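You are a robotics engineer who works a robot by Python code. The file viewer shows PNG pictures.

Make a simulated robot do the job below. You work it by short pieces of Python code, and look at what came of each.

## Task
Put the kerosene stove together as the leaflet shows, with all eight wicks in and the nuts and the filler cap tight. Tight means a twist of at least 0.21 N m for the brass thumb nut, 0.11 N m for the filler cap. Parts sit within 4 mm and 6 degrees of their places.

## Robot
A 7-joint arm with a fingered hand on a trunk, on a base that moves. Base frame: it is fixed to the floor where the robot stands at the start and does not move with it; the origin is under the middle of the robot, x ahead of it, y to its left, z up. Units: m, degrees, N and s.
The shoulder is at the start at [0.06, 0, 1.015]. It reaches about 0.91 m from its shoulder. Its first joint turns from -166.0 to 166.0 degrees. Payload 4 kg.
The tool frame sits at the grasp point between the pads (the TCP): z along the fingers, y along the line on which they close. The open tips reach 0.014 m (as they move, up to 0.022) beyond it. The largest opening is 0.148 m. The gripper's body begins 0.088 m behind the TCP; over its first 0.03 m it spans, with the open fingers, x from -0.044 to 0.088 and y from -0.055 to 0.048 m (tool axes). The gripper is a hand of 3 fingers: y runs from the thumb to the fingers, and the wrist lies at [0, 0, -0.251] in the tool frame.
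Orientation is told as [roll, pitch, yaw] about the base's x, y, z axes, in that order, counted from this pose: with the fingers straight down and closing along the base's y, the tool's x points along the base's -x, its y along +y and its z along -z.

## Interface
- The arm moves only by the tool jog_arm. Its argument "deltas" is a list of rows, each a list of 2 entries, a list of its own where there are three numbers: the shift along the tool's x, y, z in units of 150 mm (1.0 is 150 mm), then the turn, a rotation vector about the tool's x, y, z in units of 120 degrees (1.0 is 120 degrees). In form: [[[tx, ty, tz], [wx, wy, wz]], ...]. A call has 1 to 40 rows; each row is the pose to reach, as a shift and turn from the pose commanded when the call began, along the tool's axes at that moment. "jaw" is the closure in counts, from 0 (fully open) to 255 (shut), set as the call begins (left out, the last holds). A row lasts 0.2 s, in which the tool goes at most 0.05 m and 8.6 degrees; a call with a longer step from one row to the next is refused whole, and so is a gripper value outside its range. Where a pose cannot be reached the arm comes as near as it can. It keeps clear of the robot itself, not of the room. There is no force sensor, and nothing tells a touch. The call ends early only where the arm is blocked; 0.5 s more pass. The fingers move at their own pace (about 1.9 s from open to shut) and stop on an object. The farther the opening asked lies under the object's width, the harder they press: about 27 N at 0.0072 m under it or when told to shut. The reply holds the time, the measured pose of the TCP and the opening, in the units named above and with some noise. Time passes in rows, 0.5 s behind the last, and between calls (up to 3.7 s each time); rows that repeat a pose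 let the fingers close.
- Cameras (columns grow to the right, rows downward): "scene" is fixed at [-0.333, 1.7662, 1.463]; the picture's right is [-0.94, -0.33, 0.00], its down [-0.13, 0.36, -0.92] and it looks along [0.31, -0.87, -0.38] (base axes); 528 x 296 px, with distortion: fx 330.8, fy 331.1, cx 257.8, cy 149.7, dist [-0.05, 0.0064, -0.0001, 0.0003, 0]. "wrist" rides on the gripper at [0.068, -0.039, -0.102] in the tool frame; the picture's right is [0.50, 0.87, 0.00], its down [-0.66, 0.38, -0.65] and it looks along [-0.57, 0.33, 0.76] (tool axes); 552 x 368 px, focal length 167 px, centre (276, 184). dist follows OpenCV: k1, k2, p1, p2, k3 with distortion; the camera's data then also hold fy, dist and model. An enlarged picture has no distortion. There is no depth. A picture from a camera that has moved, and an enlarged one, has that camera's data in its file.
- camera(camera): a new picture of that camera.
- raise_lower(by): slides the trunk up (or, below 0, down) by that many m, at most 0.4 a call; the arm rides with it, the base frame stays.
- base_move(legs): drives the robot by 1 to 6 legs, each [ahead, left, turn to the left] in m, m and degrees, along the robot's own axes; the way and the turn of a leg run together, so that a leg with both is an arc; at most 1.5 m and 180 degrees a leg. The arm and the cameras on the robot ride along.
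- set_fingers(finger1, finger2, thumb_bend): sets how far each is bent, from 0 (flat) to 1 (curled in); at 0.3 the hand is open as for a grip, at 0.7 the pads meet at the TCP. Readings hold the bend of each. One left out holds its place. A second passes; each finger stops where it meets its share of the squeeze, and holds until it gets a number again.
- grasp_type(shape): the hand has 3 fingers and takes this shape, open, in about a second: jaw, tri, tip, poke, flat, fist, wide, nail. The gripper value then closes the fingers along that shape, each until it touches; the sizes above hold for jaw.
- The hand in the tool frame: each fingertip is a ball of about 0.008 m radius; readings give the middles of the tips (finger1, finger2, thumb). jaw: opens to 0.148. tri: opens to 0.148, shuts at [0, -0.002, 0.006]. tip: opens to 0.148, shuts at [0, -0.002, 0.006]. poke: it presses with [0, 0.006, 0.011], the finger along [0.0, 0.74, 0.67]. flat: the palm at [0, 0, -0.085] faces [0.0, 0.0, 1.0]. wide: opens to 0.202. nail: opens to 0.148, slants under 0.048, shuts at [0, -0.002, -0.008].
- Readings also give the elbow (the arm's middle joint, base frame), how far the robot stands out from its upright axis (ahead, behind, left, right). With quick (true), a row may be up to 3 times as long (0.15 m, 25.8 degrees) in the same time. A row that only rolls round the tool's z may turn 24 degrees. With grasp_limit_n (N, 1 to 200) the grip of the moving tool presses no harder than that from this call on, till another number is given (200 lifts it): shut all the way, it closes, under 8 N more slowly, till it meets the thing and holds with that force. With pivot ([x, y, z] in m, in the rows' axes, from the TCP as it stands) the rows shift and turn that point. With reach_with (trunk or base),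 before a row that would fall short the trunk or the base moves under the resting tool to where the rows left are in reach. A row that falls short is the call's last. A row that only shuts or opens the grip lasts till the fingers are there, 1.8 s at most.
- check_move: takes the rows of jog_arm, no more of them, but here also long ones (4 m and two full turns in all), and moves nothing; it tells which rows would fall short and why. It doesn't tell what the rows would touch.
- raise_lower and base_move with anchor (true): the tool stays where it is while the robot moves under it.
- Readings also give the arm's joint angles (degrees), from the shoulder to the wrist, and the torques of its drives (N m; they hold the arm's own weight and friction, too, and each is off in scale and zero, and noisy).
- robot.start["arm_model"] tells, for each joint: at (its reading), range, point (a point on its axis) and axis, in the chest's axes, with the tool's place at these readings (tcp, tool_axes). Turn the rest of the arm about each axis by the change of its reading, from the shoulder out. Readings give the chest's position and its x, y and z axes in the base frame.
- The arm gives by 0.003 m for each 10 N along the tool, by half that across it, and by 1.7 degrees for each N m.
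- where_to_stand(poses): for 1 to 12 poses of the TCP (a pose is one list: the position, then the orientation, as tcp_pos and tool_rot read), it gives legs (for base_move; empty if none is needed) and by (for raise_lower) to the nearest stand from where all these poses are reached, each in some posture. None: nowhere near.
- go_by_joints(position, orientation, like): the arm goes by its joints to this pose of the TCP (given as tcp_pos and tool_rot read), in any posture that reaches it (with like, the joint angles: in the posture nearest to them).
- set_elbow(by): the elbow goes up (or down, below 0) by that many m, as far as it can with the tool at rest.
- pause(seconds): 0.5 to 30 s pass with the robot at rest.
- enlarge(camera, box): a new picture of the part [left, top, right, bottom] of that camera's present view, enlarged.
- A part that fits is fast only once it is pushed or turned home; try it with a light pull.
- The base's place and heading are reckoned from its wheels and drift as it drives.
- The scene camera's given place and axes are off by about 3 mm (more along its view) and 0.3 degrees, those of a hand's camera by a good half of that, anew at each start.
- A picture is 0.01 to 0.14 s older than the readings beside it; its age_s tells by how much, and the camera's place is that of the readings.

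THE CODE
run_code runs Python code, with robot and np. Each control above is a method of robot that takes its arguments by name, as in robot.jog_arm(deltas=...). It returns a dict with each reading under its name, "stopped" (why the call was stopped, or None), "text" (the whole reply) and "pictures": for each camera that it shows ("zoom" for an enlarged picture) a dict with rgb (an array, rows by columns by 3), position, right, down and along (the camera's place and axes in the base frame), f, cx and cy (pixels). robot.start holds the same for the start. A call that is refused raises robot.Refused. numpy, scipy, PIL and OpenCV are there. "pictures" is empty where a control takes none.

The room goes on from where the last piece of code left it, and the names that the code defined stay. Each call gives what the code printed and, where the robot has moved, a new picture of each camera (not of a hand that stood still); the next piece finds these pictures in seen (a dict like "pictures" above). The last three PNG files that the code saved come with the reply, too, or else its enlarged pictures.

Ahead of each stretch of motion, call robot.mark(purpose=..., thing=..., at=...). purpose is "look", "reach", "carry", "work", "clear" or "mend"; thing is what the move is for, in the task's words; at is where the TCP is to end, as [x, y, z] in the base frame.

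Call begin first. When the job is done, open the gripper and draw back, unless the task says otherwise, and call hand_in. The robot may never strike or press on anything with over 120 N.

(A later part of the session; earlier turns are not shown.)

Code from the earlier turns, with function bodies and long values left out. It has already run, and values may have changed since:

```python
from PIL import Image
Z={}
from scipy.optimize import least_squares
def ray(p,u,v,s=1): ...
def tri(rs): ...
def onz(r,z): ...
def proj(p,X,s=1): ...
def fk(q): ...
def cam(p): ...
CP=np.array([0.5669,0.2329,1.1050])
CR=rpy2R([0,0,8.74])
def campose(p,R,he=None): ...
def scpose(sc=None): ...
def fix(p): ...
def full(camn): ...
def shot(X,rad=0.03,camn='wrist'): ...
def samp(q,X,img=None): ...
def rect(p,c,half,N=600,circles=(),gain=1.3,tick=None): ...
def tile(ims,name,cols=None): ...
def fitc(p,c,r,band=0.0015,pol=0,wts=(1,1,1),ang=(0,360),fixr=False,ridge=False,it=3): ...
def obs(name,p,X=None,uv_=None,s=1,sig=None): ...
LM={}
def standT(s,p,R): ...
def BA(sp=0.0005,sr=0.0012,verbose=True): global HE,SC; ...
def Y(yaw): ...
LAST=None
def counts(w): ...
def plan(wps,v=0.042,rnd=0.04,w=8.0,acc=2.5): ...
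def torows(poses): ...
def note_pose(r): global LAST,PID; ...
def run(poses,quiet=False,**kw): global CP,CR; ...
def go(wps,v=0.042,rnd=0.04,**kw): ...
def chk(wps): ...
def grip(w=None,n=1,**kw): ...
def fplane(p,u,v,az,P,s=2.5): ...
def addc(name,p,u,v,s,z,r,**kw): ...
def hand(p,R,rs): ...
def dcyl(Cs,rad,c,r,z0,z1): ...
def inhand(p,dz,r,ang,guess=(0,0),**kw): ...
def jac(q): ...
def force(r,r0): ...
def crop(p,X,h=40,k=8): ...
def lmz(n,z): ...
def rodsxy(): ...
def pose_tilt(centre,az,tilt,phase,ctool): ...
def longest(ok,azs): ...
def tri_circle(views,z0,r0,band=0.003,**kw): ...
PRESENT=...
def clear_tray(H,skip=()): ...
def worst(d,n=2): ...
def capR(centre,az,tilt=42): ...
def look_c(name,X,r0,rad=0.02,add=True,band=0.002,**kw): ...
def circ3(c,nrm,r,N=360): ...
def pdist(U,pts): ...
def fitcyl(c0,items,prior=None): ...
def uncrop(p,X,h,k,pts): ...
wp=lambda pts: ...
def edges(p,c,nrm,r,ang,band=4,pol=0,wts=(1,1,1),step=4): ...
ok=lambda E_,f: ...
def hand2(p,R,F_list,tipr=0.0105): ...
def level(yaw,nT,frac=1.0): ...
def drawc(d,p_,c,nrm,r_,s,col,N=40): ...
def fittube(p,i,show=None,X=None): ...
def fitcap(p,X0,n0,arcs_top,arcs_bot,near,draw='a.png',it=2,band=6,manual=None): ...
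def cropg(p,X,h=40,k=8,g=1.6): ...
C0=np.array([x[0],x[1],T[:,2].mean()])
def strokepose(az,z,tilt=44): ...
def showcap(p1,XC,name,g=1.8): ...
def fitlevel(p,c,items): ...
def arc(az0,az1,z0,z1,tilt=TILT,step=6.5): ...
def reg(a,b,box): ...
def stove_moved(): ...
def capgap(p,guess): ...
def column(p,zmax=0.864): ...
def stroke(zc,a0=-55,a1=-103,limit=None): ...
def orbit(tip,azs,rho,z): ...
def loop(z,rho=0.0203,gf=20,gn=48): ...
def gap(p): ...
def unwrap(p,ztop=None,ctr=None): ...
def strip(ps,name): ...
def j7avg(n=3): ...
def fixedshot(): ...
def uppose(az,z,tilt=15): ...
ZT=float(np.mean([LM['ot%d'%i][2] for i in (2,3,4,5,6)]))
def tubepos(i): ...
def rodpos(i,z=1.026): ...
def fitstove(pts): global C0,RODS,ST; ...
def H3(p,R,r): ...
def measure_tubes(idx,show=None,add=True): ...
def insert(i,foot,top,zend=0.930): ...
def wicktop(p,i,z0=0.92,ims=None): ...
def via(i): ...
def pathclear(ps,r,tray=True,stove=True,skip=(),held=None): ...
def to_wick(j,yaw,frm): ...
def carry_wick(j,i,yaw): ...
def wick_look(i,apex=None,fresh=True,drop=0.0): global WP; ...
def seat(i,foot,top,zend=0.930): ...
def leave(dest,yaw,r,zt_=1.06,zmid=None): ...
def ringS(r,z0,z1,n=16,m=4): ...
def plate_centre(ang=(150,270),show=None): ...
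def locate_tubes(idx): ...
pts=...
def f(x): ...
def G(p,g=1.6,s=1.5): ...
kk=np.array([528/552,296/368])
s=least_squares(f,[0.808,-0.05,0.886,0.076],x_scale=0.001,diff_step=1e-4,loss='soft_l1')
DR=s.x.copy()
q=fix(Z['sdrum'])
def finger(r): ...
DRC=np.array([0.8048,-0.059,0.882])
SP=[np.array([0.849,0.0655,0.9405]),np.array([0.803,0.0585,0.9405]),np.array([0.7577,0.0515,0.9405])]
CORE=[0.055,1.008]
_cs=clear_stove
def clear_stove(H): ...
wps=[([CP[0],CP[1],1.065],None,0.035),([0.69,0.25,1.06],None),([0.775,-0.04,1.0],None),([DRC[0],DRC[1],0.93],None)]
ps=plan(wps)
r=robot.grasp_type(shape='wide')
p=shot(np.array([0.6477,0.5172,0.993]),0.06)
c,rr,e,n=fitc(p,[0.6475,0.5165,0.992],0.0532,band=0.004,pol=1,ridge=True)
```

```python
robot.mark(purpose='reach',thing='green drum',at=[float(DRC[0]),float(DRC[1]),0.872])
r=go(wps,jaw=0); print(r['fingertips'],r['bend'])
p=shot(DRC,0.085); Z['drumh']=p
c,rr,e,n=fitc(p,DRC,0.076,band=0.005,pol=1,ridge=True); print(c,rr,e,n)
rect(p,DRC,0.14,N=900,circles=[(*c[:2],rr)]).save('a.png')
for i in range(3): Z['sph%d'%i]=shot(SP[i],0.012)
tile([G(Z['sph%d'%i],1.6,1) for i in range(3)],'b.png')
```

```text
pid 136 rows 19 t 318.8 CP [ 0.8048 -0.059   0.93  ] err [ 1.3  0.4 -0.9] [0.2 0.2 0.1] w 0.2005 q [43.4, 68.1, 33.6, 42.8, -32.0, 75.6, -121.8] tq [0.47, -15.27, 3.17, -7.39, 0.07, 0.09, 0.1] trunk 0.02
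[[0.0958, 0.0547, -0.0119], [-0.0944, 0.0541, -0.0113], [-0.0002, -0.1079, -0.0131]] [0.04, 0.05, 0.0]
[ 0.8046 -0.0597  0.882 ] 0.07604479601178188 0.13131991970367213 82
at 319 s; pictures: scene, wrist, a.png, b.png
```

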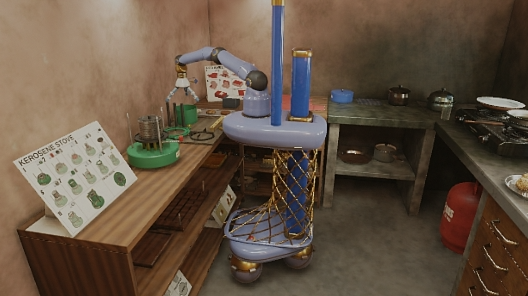

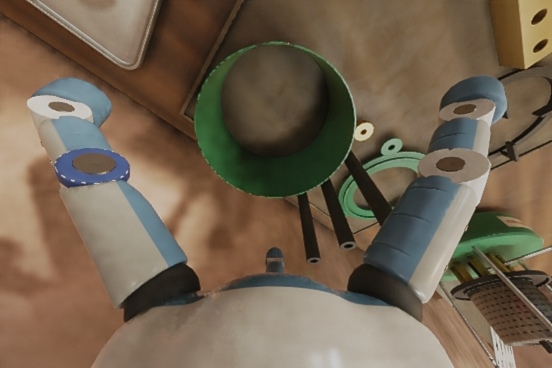

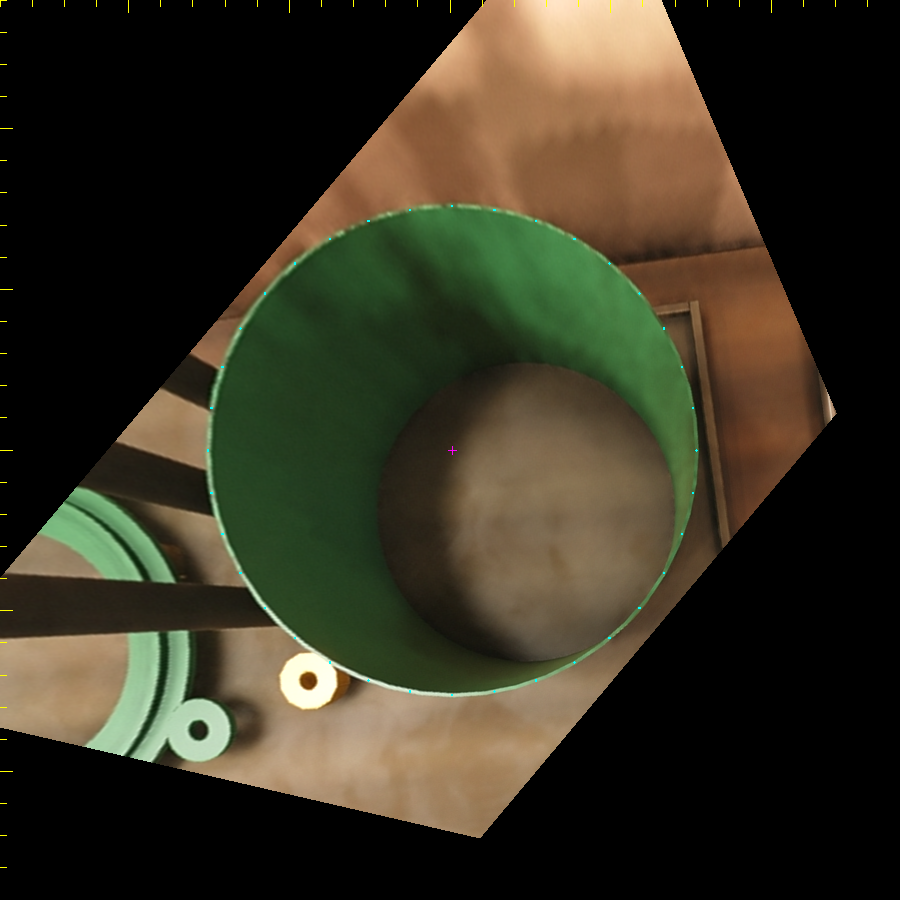

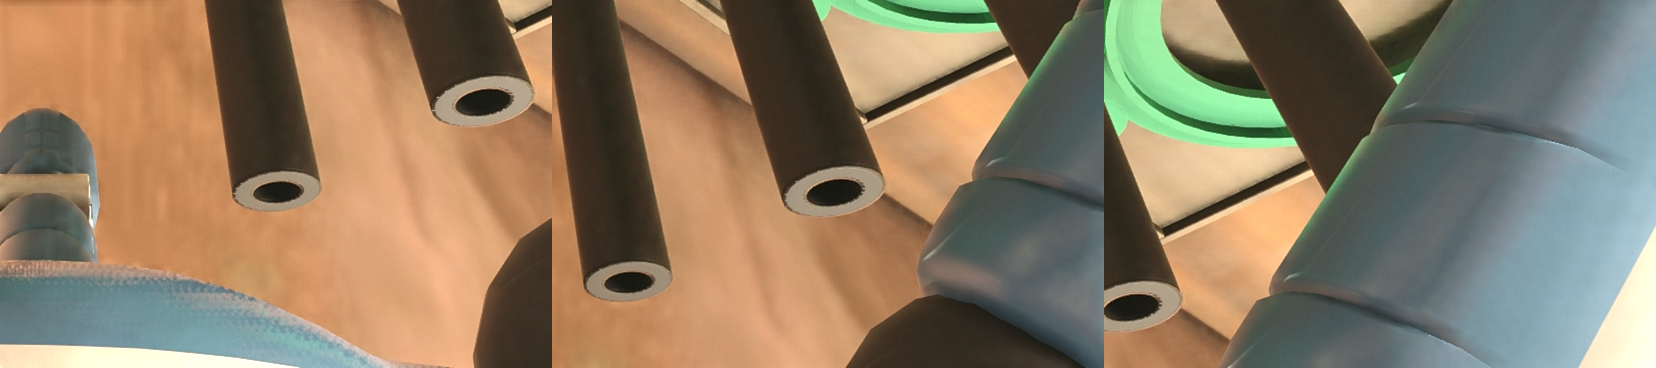

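```python
qs=fix(Z['sdrum'])
for i,(uv,us) in enumerate([((277,191),(485,261)),((281,191),(595,267))]):
    X,e=tri([ray(fix(Z['sph%d'%i]),*uv),ray(qs,us[0]*kk[0],us[1]*kk[1],2.5)]); print(X,e, onz(ray(fix(Z['sph%d'%i]),*uv),0.9405))
    print(fitc(Z['sph%d'%i],X,0.0085,band=0.002,pol=-1),fitc(Z['sph%d'%i],X,0.005,band=0.0015,pol=1))
Z['nutC136']=shot(LM['nutC'],0.02); Z['ear136']=shot(LM['ear1'],0.02)
r=go([([0.8046,-0.0597,0.872],None,0.02)],jaw=20); print(r['fingertips'],r['bend'])
r=grip(jaw=255,grasp_limit_n=16); print(r['fingertips'],r['bend'])
PRESENT.pop('drum')
```

```text
[0.8496 0.0663 0.9414] [0.3, 0.3] [0.8502 0.0677 0.9405]
(array([0.8492, 0.0663, 0.9414]), np.float64(0.008657776409659973), 0.10891471461148446, 64) (array([0.8494, 0.0665, 0.9414]), np.float64(0.004877387282192613), 0.11178539709012217, 101)
[0.803  0.0598 0.9415] [0.6, 0.6] [0.8029 0.0608 0.9405]
(array([0.8022, 0.0596, 0.9415]), np.float64(0.008727686804526208), 0.07224908729211357, 80) (array([0.8025, 0.0596, 0.9415]), np.float64(0.004762000625725431), 0.0824072522030584, 105)
pid 137 rows 5 t 320.2 CP [ 0.8046 -0.0597  0.872 ] err [1.1 0.7 0.4] [0.1 0.  0.1] w 0.187 q [43.4, 72.3, 32.2, 44.5, -32.7, 69.7, -121.2] tq [-0.09, -15.15, 3.25, -6.73, 0.11, 0.05, 0.15] trunk 0.02
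[[0.087, 0.05, -0.0063], [-0.0879, 0.0497, -0.0065], [0.0, -0.1007, -0.007]] [0.14, 0.14, 0.07]
pid 138 rows 1 t 322.1 CP [ 0.8046 -0.0597  0.872 ] err [1.1 1.2 1.3] [0.1 0.1 0.1] w 0.1513 q [43.4, 72.2, 32.2, 44.5, -32.7, 69.8, -121.2] tq [0.0, -14.25, 3.09, -7.54, -0.02, -0.09, -0.01] trunk 0.02
[[0.0717, 0.041, 0.0056], [-0.0718, 0.0407, 0.0047], [0.0002, -0.0821, 0.0051]] [0.29, 0.29, 0.28]
at 322 s; pictures: scene, wrist, 488_zoom.png, 489_zoom.png
```

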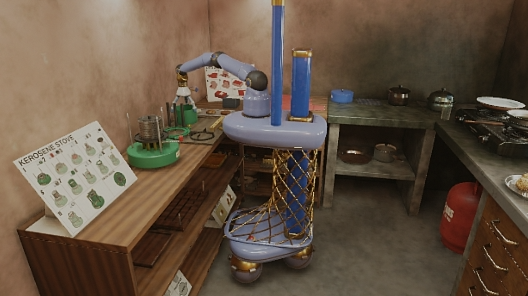

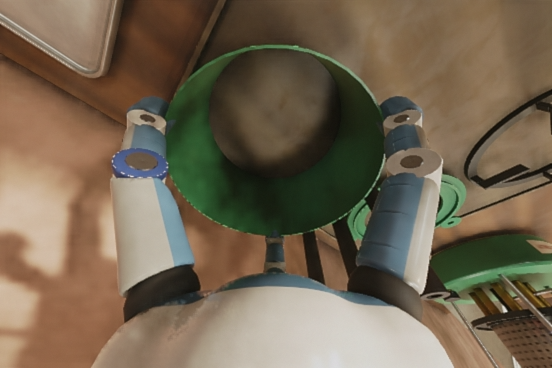

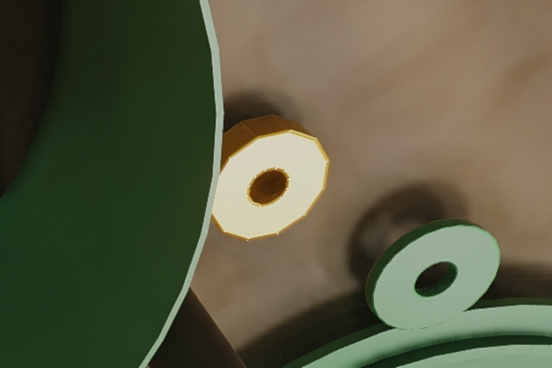

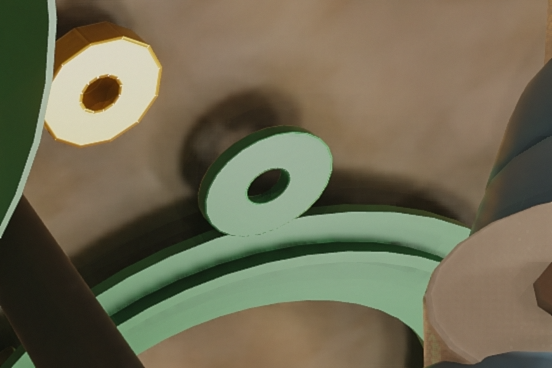

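```python
SP=[np.array([0.8494,0.0665,0.9414]),np.array([0.8027,0.0596,0.9414]),np.array([0.7565,0.0527,0.9414])]
for i in range(3): PRESENT['sp%d'%(i+1)]=(SP[i],0.009,0.942)
p=shot(DRC,0.08); c,rr,e,n=fitc(p,DRC,0.076,band=0.005,pol=1,ridge=True); print(c,rr,e,n,c-CP)
wps=[([CP[0]-0.003,CP[1]-0.002,0.905],None,0.015),([0.70,-0.065,1.02],None,0.035),([0.63,0.12,1.10],None),([0.6477,0.33,1.14],None),([0.6477,0.5168,1.14],None),([0.6477,0.5168,1.10],None,0.025)]
ps=plan(wps,rnd=0.05); print(len(ps),pathclear(ps[1:],0.083,held=ringS(0.077,-0.01,0.0845,n=48))); print(chk(wps))
print([pathclear(ps[i:i+2],0.083,held=ringS(0.077,-0.01,0.0845,n=48)) for i in range(len(ps)-1)])
```

```text
[ 0.8037 -0.0618  0.882 ] 0.07410268228758259 0.1518379463841743 66 [-0.0009 -0.0021  0.01  ]
25 (15.4, 'rods')
every row is in reach
fingertips at the last pose, as now bent (base frame): [[0.566, 0.531, 1.096], [0.702, 0.58, 1.096], [0.676, 0.439, 1.096]]
[(31.9, 'sp2'), (32.7, 'sp2'), (30.5, 'sp3'), (28.0, 'sp3'), (28.0, 'sp3'), (29.6, 'sp3'), (28.1, 'sp3'), (19.5, 'sp3'), (19.5, 'sp3'), (29.2, 'sp3'), (45.9, 'sp3'), (67.5, 'sp3'), (90.8, 'sp3'), (114.1, 'sp3'), (139.3, 'sp3'), (53.4, 'rods'), (26.4, 'rods'), (25.1, 'rods'), (33.2, 'rods'), (45.5, 'core'), (26.8, 'rods'), (22.4, 'rods'), (15.4, 'rods'), (15.4, 'rods')]
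at 322 s; pictures: scene, wrist, 493_zoom.png
```

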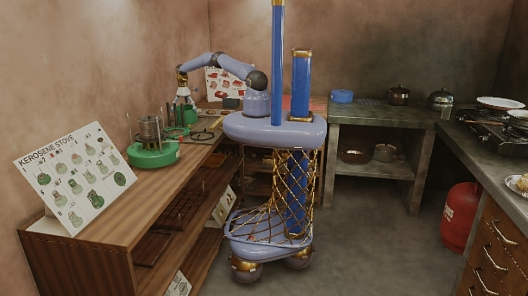

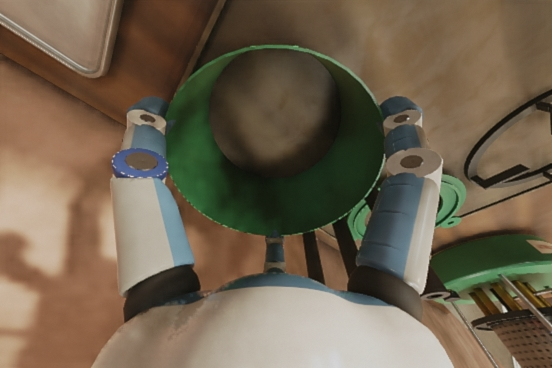

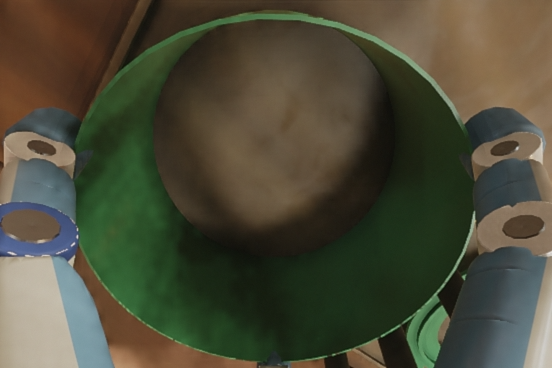

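```python
robot.mark(purpose='carry',thing='green drum',at=[0.6475,0.517,0.99])
wps[-1]=([0.6477,0.5168,1.122],None,0.025)
r=go(wps,rnd=0.05); print(r['fingertips'])
def inhand(z,r_,band=0.005,**kw):
    p=shot(CP+[0,0,z],r_*1.06); c,rr,e,n=fitc(p,CP+[0,0,z],r_,band=band,**kw); o=fix(p)['position']; c2=o+(c-o)*r_/rr
    print('in hand: fit',np.round((c-CP)*1000,1),round(rr,4),round(e,2),n,'-> scaled',np.round((c2-CP)*1000,1)); return p,c2-CP
p,o=inhand(0.008,0.076,pol=1,ridge=True)
G(p,1.8,2).save('a.png')
s_=shot(np.array([0.6477,0.5172,1.04]),0.16,'scene'); G(s_,1.5,2.5).save('b.png')
```

```text
pid 139 rows 24 t 327.4 CP [0.6477 0.5168 1.122 ] err [1. 0. 1.] [0.1 0.1 0.1] w 0.1454 q [-1.8, 40.0, 48.1, 67.8, -28.8, 83.8, -55.5] tq [0.22, -11.09, 3.89, -8.08, 0.16, 0.09, 0.01] trunk 0.02
[[0.0717, 0.041, 0.0056], [-0.0718, 0.0407, 0.0047], [0.0002, -0.0821, 0.0051]]
in hand: fit [ 0.2 -0.3  8. ] 0.076 0.2 46 -> scaled [ 0.2 -0.3  8. ]
at 327 s; pictures: scene, wrist, a.png, b.png
```

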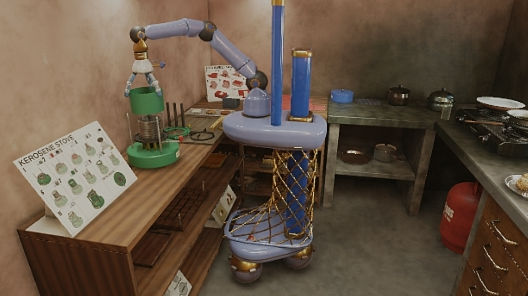

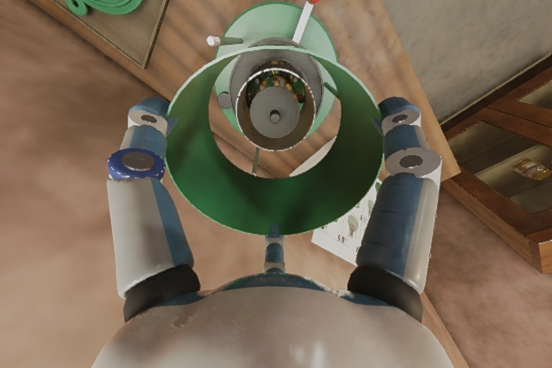

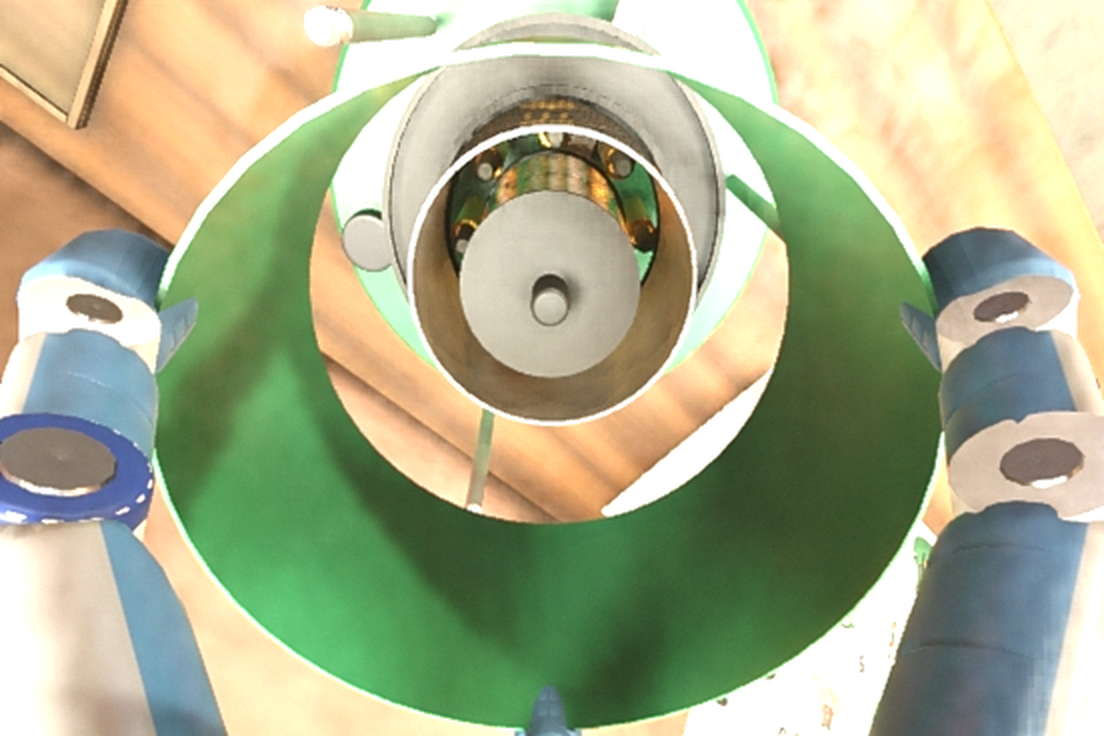

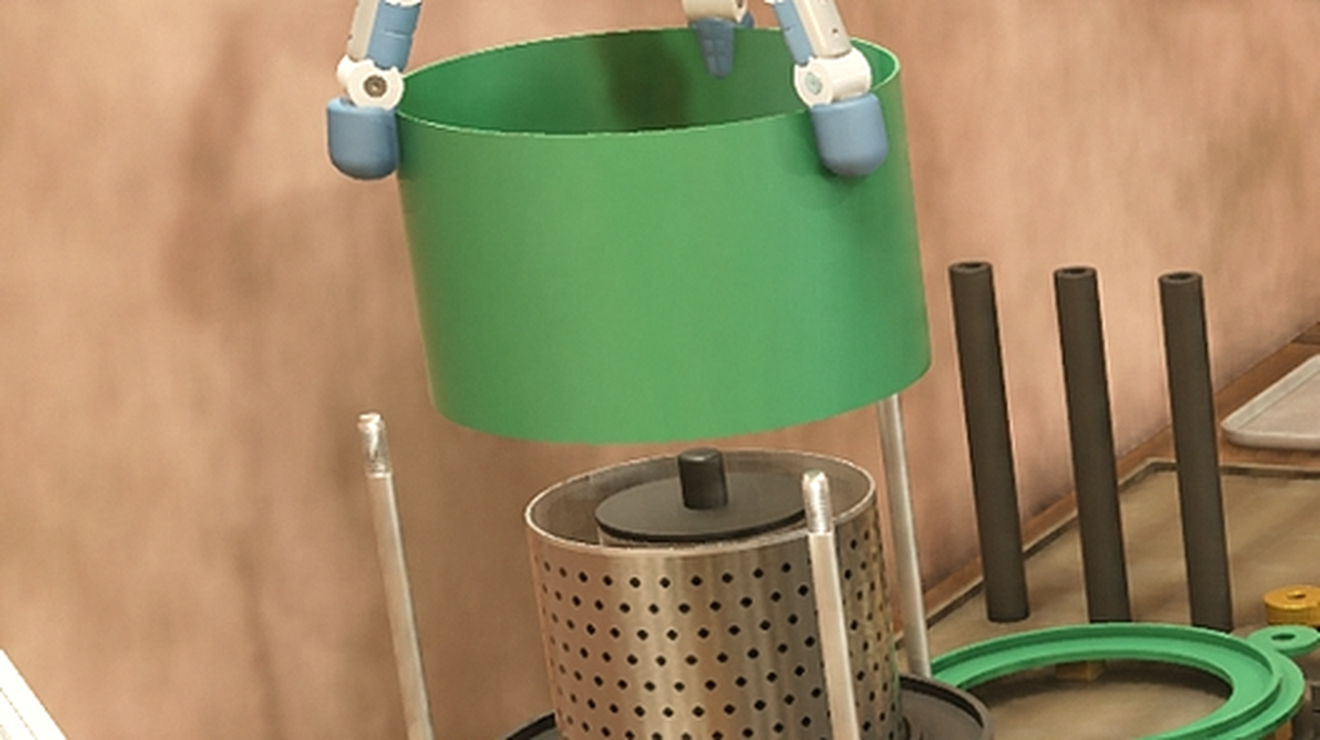

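```python
p,o=inhand(-0.087,0.0753,pol=1,wts=(-1,1,0),ang=(-60,170))
p=shot(np.array([0.6477,0.5172,0.993]),0.06)
print('sleeve',fitc(p,[0.6475,0.5165,0.9925],0.0532,band=0.004,pol=1,ridge=True))
print('disc',fitc(p,[0.6475,0.5165,0.990],0.036,band=0.004,pol=-1,ang=(-60,170)))
p=shot(np.array([0.6477,0.5172,0.908]),0.088)
print('plate',fitc(p,[0.6475,0.5165,0.908],0.083,band=0.003,pol=1))
Z['r3_139']=shot(rodpos(3),0.008)
rect(p,[0.6477,0.5165,0.908],0.09,N=900,circles=[(0.6477,0.5165,0.056),(0.6477,0.5165,0.059),(0.6477,0.5165,0.080),(0.6477,0.5165,0.083)],gain=1.3).save('a.png')
```

```text
in hand: fit [  0.9  -0.2 -87. ] 0.0753 0.14 75 -> scaled [  0.9  -0.2 -86.9]
sleeve (array([0.648 , 0.5171, 0.9925]), np.float64(0.05334297834967302), 0.058402111318925365, 119)
disc (array([0.6479, 0.5156, 0.99  ]), np.float64(0.03407898575552773), 0.05339106497173271, 100)
plate (array([0.6472, 0.5174, 0.908 ]), np.float64(0.0818998225285316), 0.09419413057905335, 52)
at 327 s; pictures: a.png
```

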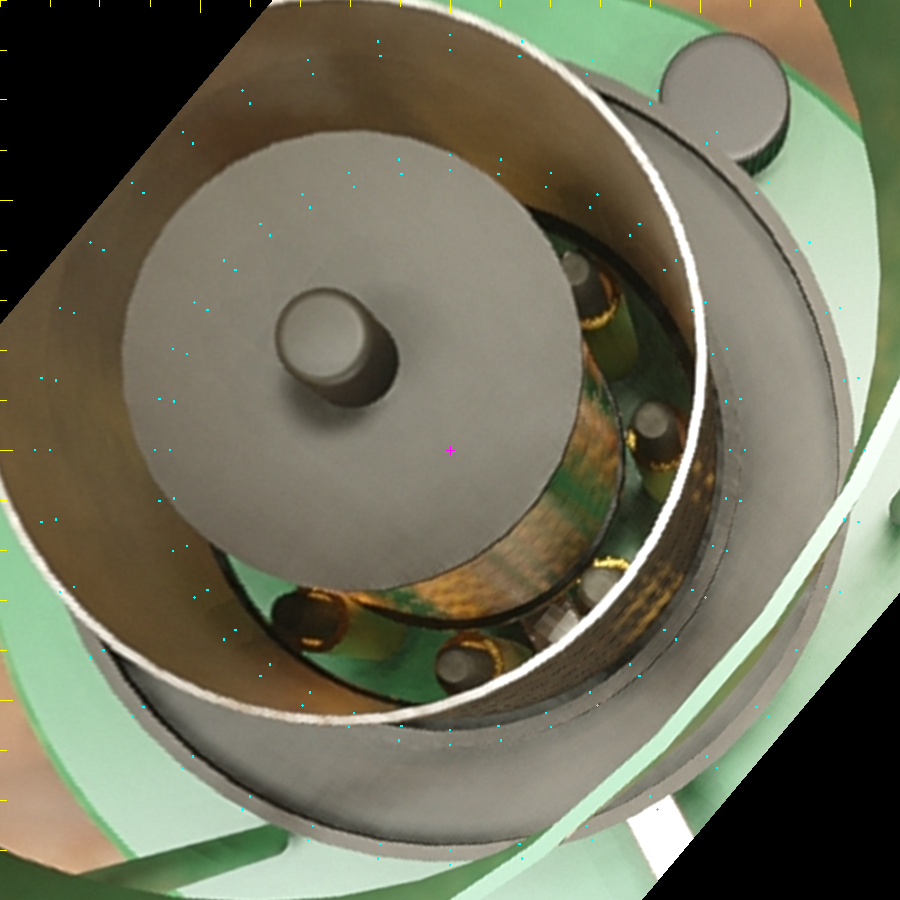

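```python
r=go([([0.6466,0.5173,1.10],None,0.02),([0.6466,0.5173,1.001],None,0.022)],rnd=0.005)
p=shot(np.array([0.6477,0.5172,0.993]),0.06)
print('sleeve',fitc(p,[0.6475,0.5165,0.9925],0.0532,band=0.004,pol=1,ridge=True))
p=shot(np.array([0.6477,0.5172,0.908]),0.088)
rect(p,[0.6474,0.5172,0.908],0.09,N=900,circles=[(0.6474,0.5172,0.079),(0.6474,0.5172,0.082)],gain=1.6).save('a.png')
s_=shot(np.array([0.6477,0.5172,0.915]),0.09,'scene'); G(s_,1.5,2.5).save('b.png')
```

```text
pid 140 rows 8 t 329.4 CP [0.6466 0.5173 1.001 ] err [0.1 1.3 0.3] [0.1 0.1 0.1] w 0.1454 q [-0.8, 46.2, 45.5, 80.7, -33.9, 67.3, -50.7] tq [0.19, -12.53, 4.72, -7.67, 0.18, 0.1, 0.11] trunk 0.02
sleeve (array([0.648 , 0.5164, 0.9925]), np.float64(0.05359247468173939), 0.11288217085543908, 113)
at 329 s; pictures: scene, wrist, a.png, b.png
```

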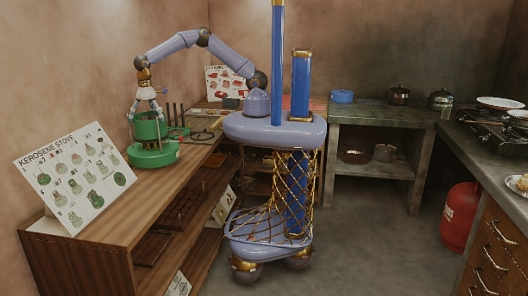

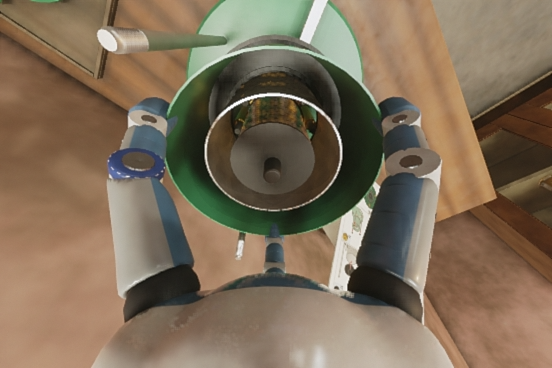

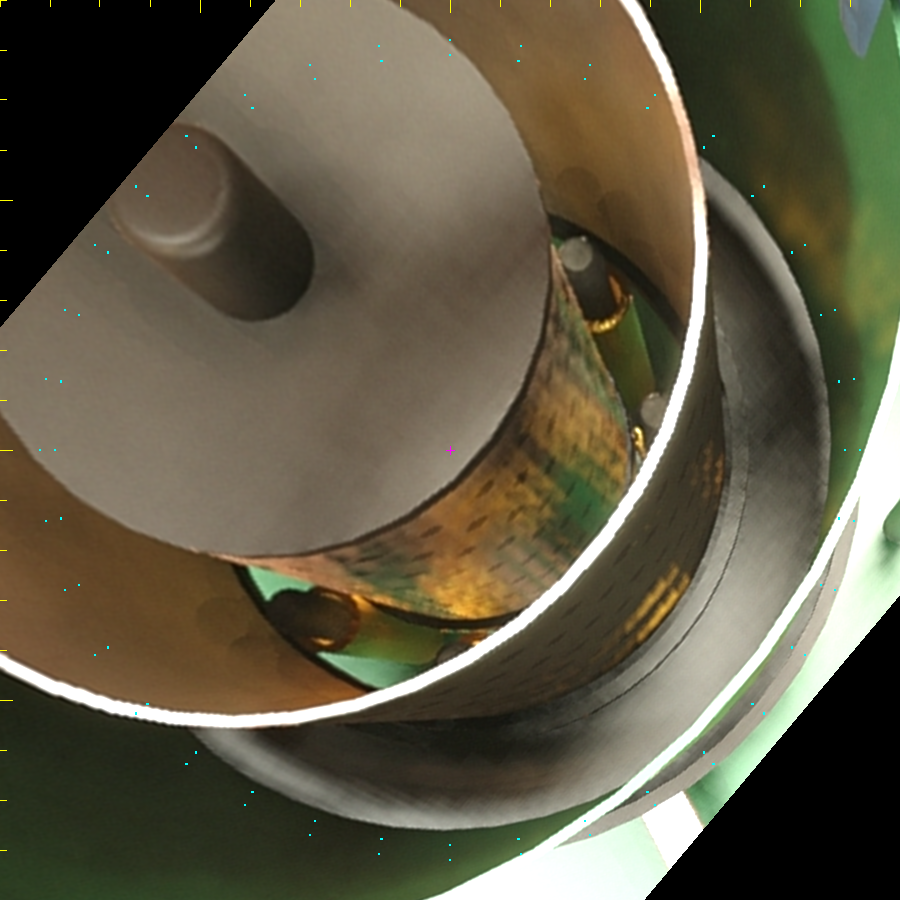

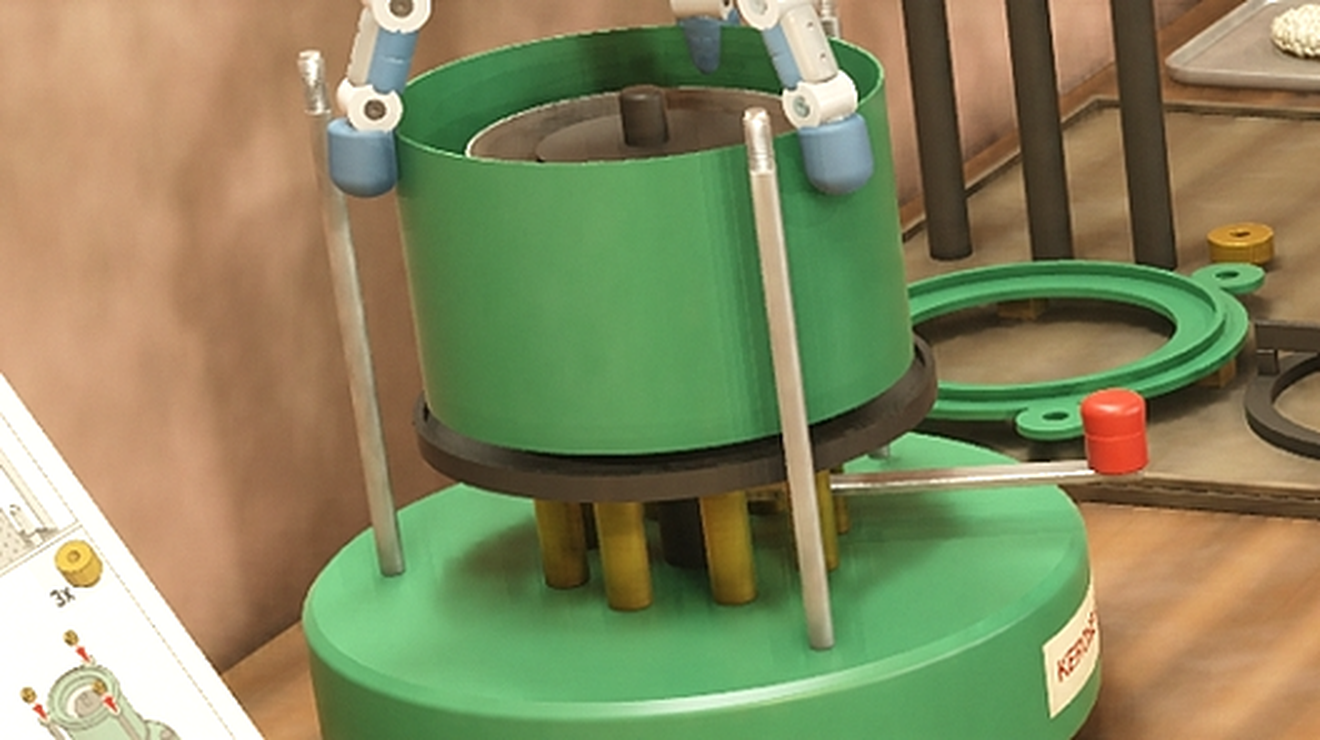

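```python
r0=LAST
r=go([([0.6466,0.5169,0.9885],None,0.004)])
print(force(r,r0), r['fingertips'])
p,o=inhand(0.008,0.076,pol=1,ridge=True)
p=shot(np.array([0.6477,0.5172,0.993]),0.06)
print('sleeve',fitc(p,[0.6475,0.5165,0.9925],0.0532,band=0.004,pol=1,ridge=True))
s_=shot(np.array([0.6477,0.5172,0.915]),0.09,'scene'); G(s_,1.5,2.5).save('b.png')
```

```text
pid 141 rows 5 t 330.6 CP [0.6466 0.5169 0.9885] err [0.4 0.5 3.6] [0.1 0.1 0.1] w 0.1453 q [-1.0, 46.9, 45.0, 81.3, -34.3, 66.2, -50.4] tq [-1.01, -10.35, 3.91, -6.31, 0.14, -0.04, 0.08] trunk 0.02
[-0.0724 -0.7491  5.3358] [[0.0717, 0.041, 0.0056], [-0.0718, 0.0407, 0.0047], [0.0002, -0.0821, 0.0051]]
in hand: fit [ 0.4 -0.8  8. ] 0.0755 0.09 51 -> scaled [ 0.7 -0.5  7.4]
sleeve (array([0.6468, 0.5152, 0.9925]), np.float64(0.052403294416463304), 0.08961461990742228, 104)
at 331 s; pictures: scene, wrist, b.png
```

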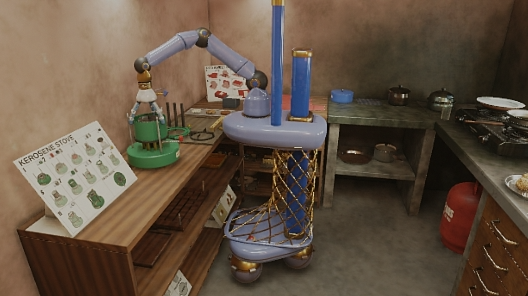

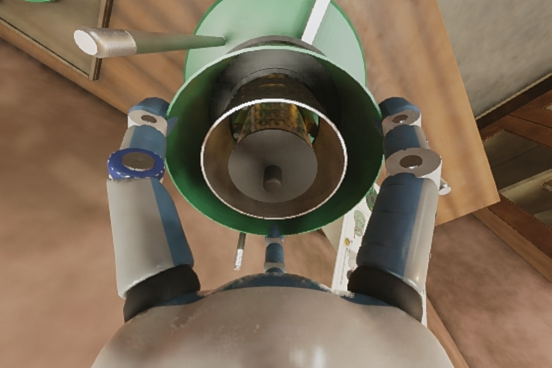

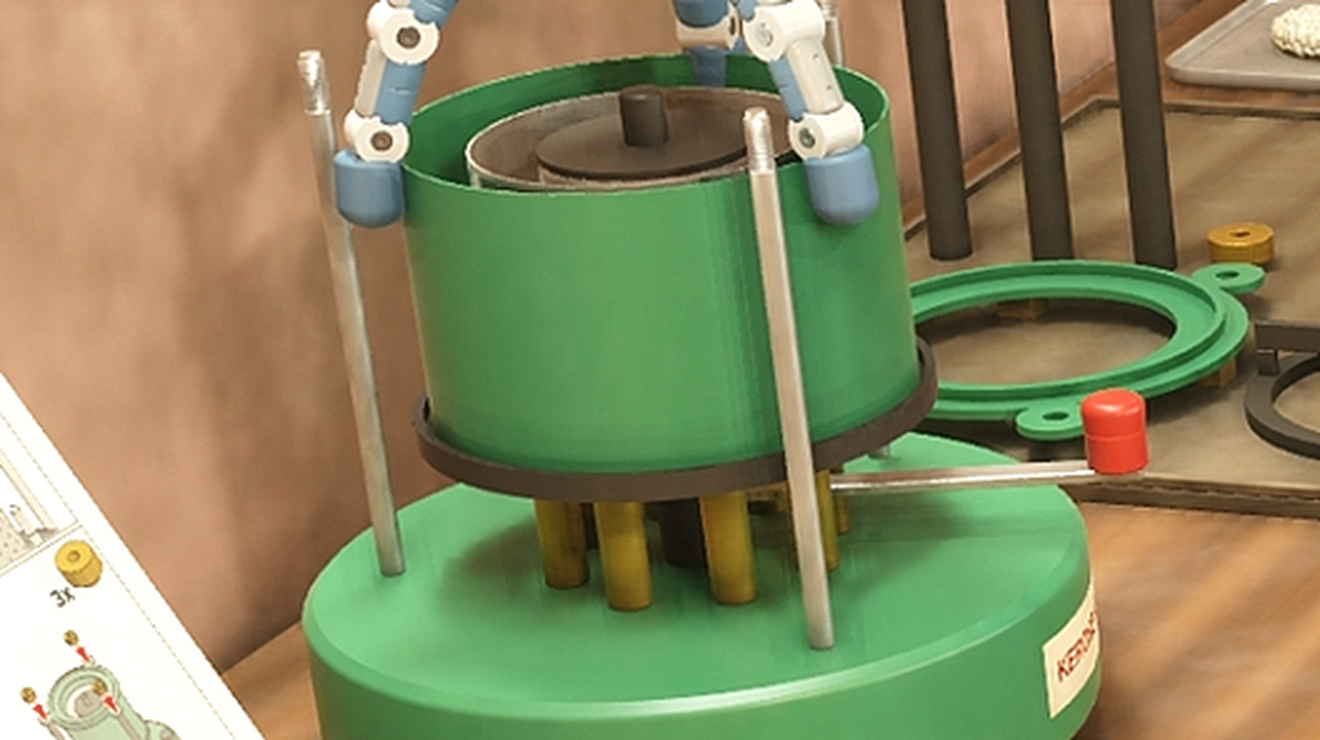

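```python
WMAX=0.202
def counts(w): return int(round(np.clip(255*(1-w/WMAX),0,255)))
CORE=[0.055,1.008]
_cs2=clear_stove
def clear_stove(H):
    d=_cs2(H); d['drum']=dcyl(*H,C0,0.077,0.9,0.9995); return d
robot.mark(purpose='clear',thing='green drum',at=[float(CP[0]),float(CP[1]),1.06])
r=run([(CP,CR)]*3+plan([([CP[0],CP[1],1.06],None,0.03)]),w=0.175); print(r['fingertips'])
p=shot(np.array([0.6477,0.5172,0.999]),0.08)
print('drum',fitc(p,[0.6475,0.5165,0.999],0.076,band=0.004,pol=1,ridge=True))
print('sleeve',fitc(p,[0.6475,0.5165,0.9925],0.0532,band=0.004,pol=1,ridge=True))
for i in (1,2,3): Z['r%d_142'%i]=shot(rodpos(i),0.008)
tile([G(Z['r%d_142'%i],1.0,1) for i in (1,2,3)],'a.png')
Z['srods']=[shot(rodpos(i),0.008,'scene') for i in (1,2,3)]
tile([cropg(Z['srods'][i-1],rodpos(i),34,8,1.3) for i in (1,2,3)],'b.png')
```

```text
pid 142 rows 7 t 333.5 CP [0.6466 0.5169 1.06  ] err [0.  0.3 2. ] [0.1 0.  0.1] w 0.1762 q [-0.7, 42.3, 47.0, 75.8, -30.7, 74.7, -53.2] tq [-0.61, -10.8, 4.0, -7.71, 0.19, 0.17, 0.06] trunk 0.02
[[0.0826, 0.0482, -0.0033], [-0.0819, 0.0473, -0.0025], [-0.0001, -0.0958, -0.0027]]
drum (array([0.6467, 0.5158, 0.999 ]), np.float64(0.07533774073398482), 0.06643454313064179, 67)
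sleeve (array([0.6476, 0.5163, 0.9925]), np.float64(0.053213718100089576), 0.06598196354891395, 119)
at 333 s; pictures: scene, wrist, a.png, b.png
```

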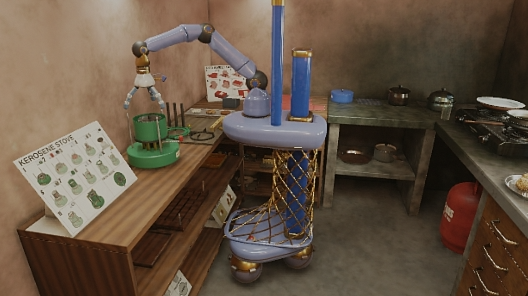

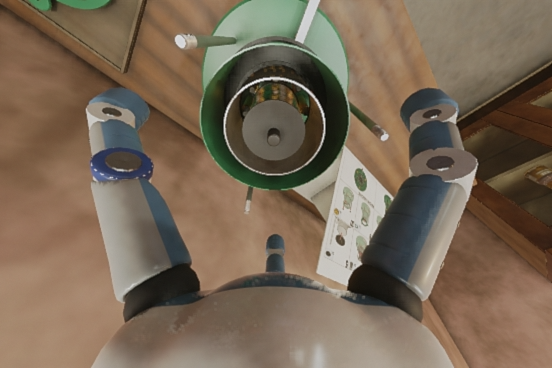

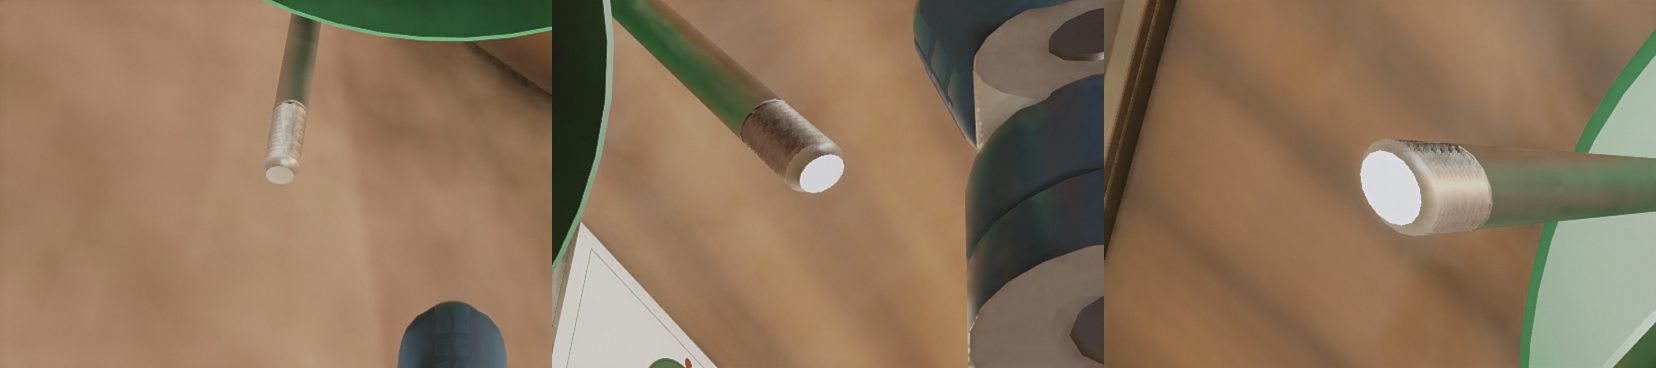

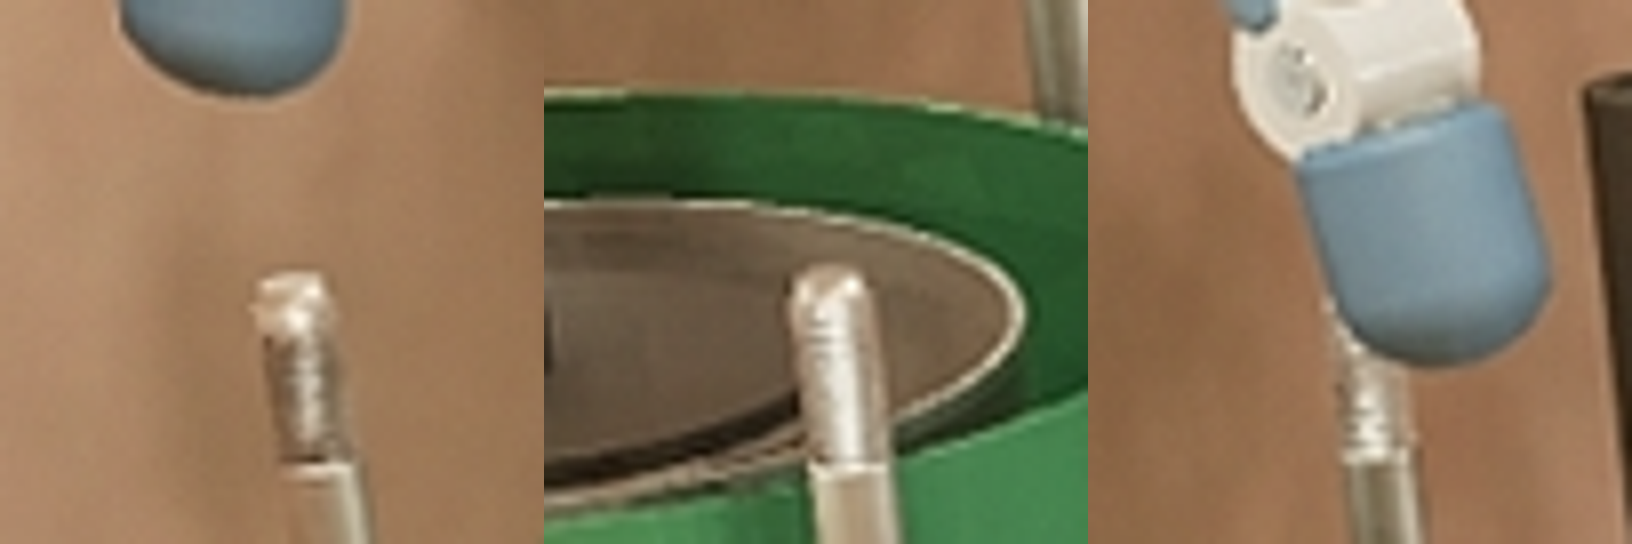

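```python
uvw={1:(279.5,175),2:(821-552,173.5),3:(1391-1104,187.5)}
for z in (1.022,1.024,1.025,1.026):
    P=np.array([onz(ray(fix(Z['r%d_142'%i]),*uvw[i]),z) for i in (1,2,3)]); c=P.mean(0)
    print(z,c,np.linalg.norm(P-c,axis=1),np.degrees(np.arctan2(*(P-c)[:,1::-1].T)))
for i,us in ((1,(292,280)),(2,(826-544,272))):
    q=fix(Z['srods'][i-1]); u=proj(q,rodpos(i)); uv=np.array([int(u[0]-34),int(u[1]-34)])+np.array(us)/8
    print(i,tri([ray(q,*uv),ray(fix(Z['r%d_142'%i]),*uvw[i])]))
print(tri([ray(fix(Z['r3_142']),*uvw[3])]+[ray(fix(Z['r3_139']),*proj(fix(Z['r3_139']),fitc(Z['r3_139'],rodpos(3),0.003,band=0.002,pol=-1)[0]))]))
print(fitc(Z['r3_142'],onz(ray(fix(Z['r3_142']),*uvw[3]),1.024),0.003,band=0.001,pol=-1))
wps=[([0.70,0.25,1.05],None),([SP[2][0],SP[2][1],1.02],Y(30)),([SP[2][0],SP[2][1],0.972],None,0.02)]
ps=plan(wps); print(len(ps),pathclear(ps[:5],0.095),pathclear(ps,0.022),pathclear(ps[3:-4],0.06,held=ringS(0.001,0,0)))
for yaw in (20,30,38): print(yaw,worst(clear_tray(H3([*SP[2][:2],0.938],Y(yaw),0.022),skip=('sp3',)),3))
for yaw in (-2.6,7,15): print(yaw,[worst(clear_stove(H3(rodpos(i,1.000),Y(yaw),rr_)),3) for i in (3,) for rr_ in (0.0152,0.022)])
```

```text
1.022 [0.6478 0.5175 1.022 ] [0.0998 0.0998 0.0998] [ 27.5912 147.5977 -92.4468]
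1.024 [0.6471 0.5167 1.024 ] [0.0984 0.0983 0.0984] [ 27.5912 147.5977 -92.4468]
1.025 [0.6467 0.5163 1.025 ] [0.0977 0.0976 0.0977] [ 27.5912 147.5977 -92.4468]
1.026 [0.6463 0.5158 1.026 ] [0.097  0.0969 0.097 ] [ 27.5912 147.5977 -92.4468]
1 (array([0.734 , 0.5619, 1.0253]), [0.7, 0.7])
2 (array([0.5647, 0.5682, 1.0258]), [0.4, 0.4])
(array([0.6427, 0.419 , 1.0251]), [0.3, 0.3])
(array([0.6429, 0.4184, 1.024 ]), np.float64(0.0030107348482222352), 0.016970067597526152, 120)
16 (27.6, 'rods') (13.9, 'rods') (29.7, 'rods')
20 [('sp2', np.float64(11.8)), ('sp1', np.float64(50.9)), ('wall', np.float64(111.2))]
30 [('sp2', np.float64(17.5)), ('sp1', np.float64(57.2)), ('wall', np.float64(111.6))]
38 [('sp2', np.float64(21.5)), ('sp1', np.float64(62.4)), ('wall', np.float64(111.3))]
-2.6 [[('rods', np.float64(1.7)), ('drum', np.float64(2.3)), ('core', np.float64(21.8))], [('drum', np.float64(1.1)), ('rods', np.float64(8.5)), ('core', np.float64(21.0))]]
7 [[('drum', np.float64(-1.3)), ('rods', np.float64(1.7)), ('core', np.float64(16.4))], [('drum', np.float64(-3.4)), ('rods', np.float64(8.5)), ('core', np.float64(14.9))]]
15 [[('drum', np.float64(-3.9)), ('rods', np.float64(1.7)), ('core', np.float64(12.3))], [('drum', np.float64(-6.6)), ('rods', np.float64(8.5)), ('core', np.float64(10.1))]]
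at 333 s; pictures: none, as the robot has not moved
```

```python
ST=np.array([0.6472,0.5168,np.radians(5.06)]); C0=np.array([ST[0],ST[1],ZT])
def rodpos(i,z=1.0253): a=ST[2]+np.radians(22.5+120*(i-1)); return np.array([ST[0]+0.0984*np.cos(a),ST[1]+0.0984*np.sin(a),z])
RODS=[rodpos(i)[:2] for i in (1,2,3)]
robot.mark(purpose='reach',thing='spacer tube',at=[float(SP[2][0]),float(SP[2][1]),0.939])
wps=[([0.70,0.25,1.065],None),([SP[2][0],SP[2][1],1.02],Y(30)),([SP[2][0],SP[2][1],0.968],None,0.02)]
r=go(wps,w=0.034); print(r['fingertips'],r['bend'])
def look_sp(i):
    p=shot(SP[i],0.012); c,rr,e,n=fitc(p,SP[i],0.0048,band=0.003,pol=1); c2,r2,e2,n2=fitc(p,c,0.0087,band=0.0015,pol=-1); print(c,rr,e,n,c2,r2,e2,n2)
    pb=shot(np.array([*SP[i][:2],0.7875]),0.012)
    tile([rect(p,SP[i],0.015,N=500,circles=[(*c[:2],rr)],gain=1.5),rect(pb,[*SP[i][:2],0.7875],0.015,N=500,circles=[(*c[:2],0.0087)],gain=2.5)],'a.png'); return c
c=look_sp(2)
```

```text
pid 143 rows 16 t 337.1 CP [0.7565 0.0527 0.968 ] err [ 1.5 -0.3  2. ] [-0.1 -0.  -0.1] w 0.0336 q [48.9, 51.6, 44.4, 76.8, -36.9, 66.2, -111.9] tq [0.39, -12.5, 4.64, -6.46, 0.08, 0.05, 0.13] trunk 0.02
[[0.022, 0.0121, 0.0063], [-0.0215, 0.0121, 0.0063], [-0.0001, -0.0256, 0.0059]] [0.61, 0.61, 0.61]
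[0.7555 0.0531 0.9414] 0.005031099813265104 0.0920107568919597 96 [0.7559 0.053  0.9414] 0.00828927861317338 0.039966063695544285 113
at 337 s; pictures: scene, wrist, a.png
```

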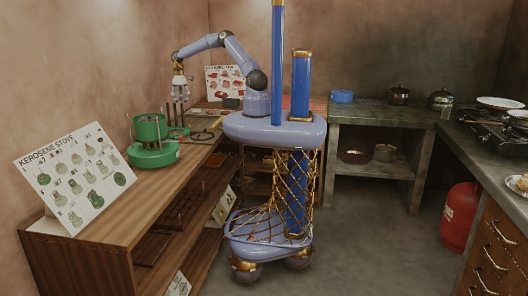

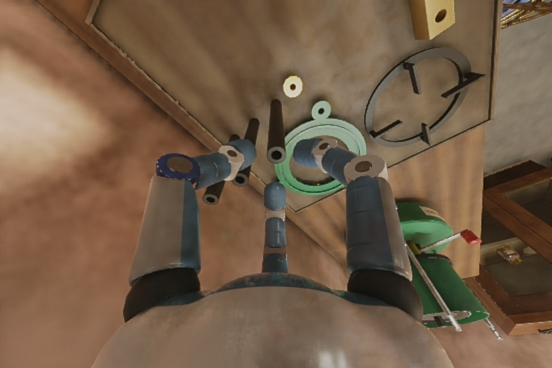

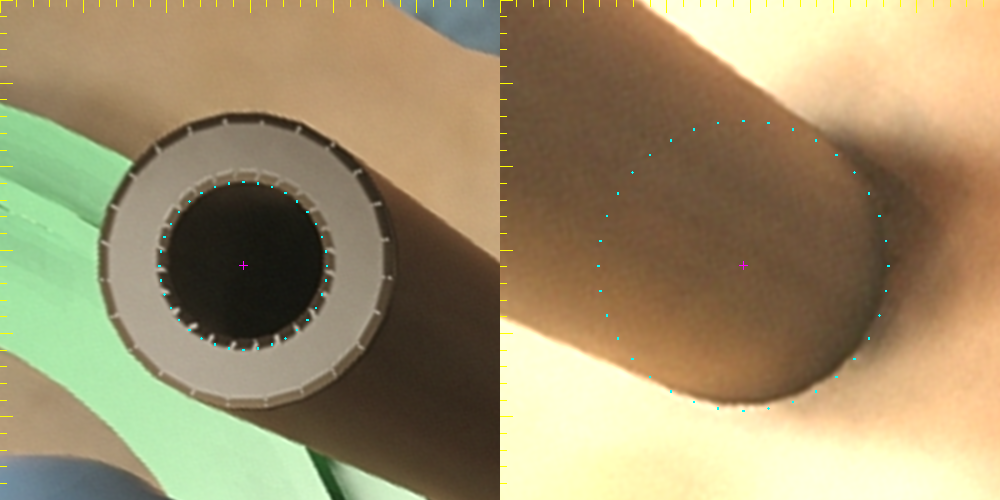

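```python
r=go([([0.7559,0.0530,0.9375],None,0.012)])
r=grip(jaw=255,grasp_limit_n=10); print(r['fingertips'],r['bend'])
PRESENT.pop('sp3')
def sp_inhand(zt=0.003,L=0.154,save='a.png'):
    top=CP+[0,0,zt]; p=shot(top,0.012); c,rr,e,n=fitc(p,top,0.0052,band=0.004,pol=1); c2,r2,e2,n2=fitc(p,c,0.0083,band=0.0012,pol=-1)
    o=fix(p)['position']; c3=o+(c2-o)*0.00833/r2
    print('top',np.round((c-CP)*1000,1),round(rr,5),n,np.round((c2-CP)*1000,1),round(r2,5),n2,'scaled',np.round((c3-CP)*1000,1))
    bot=np.array([c2[0],c2[1],top[2]-L]); pb=shot(bot,0.014)
    tile([rect(p,top,0.015,N=600,circles=[(*c2[:2],r2)],gain=1.5),rect(pb,bot,0.015,N=600,circles=[(*bot[:2],0.0088)],gain=2.5)],save); return c2,pb
c2,pb=sp_inhand()
```

```text
pid 144 rows 5 t 338.5 CP [0.7559 0.053  0.9375] err [ 1.1 -1.3  1. ] [-0.1 -0.  -0.1] w 0.0338 q [48.3, 53.8, 42.9, 78.3, -38.2, 62.6, -110.9] tq [0.08, -12.59, 4.54, -6.35, 0.16, 0.1, 0.13] trunk 0.02
pid 145 rows 1 t 340.0 CP [0.7559 0.053  0.9375] err [ 0.8 -1.2  0.7] [-0.1 -0.  -0.1] w 0.0142 q [48.4, 53.8, 42.8, 78.4, -38.2, 62.6, -110.8] tq [-0.15, -12.81, 4.84, -7.02, 0.17, 0.16, 0.09] trunk 0.02
[[0.012, 0.0076, 0.0043], [-0.012, 0.0078, 0.0056], [0.0005, -0.0156, 0.0051]] [0.67, 0.67, 0.66]
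top [ 1.3 -0.2  3. ] 0.0051 103 [ 1.5 -0.5  3. ] 0.00845 103 scaled [ 0.9 -1.5  4.4]
at 340 s; pictures: scene, wrist, a.png
```

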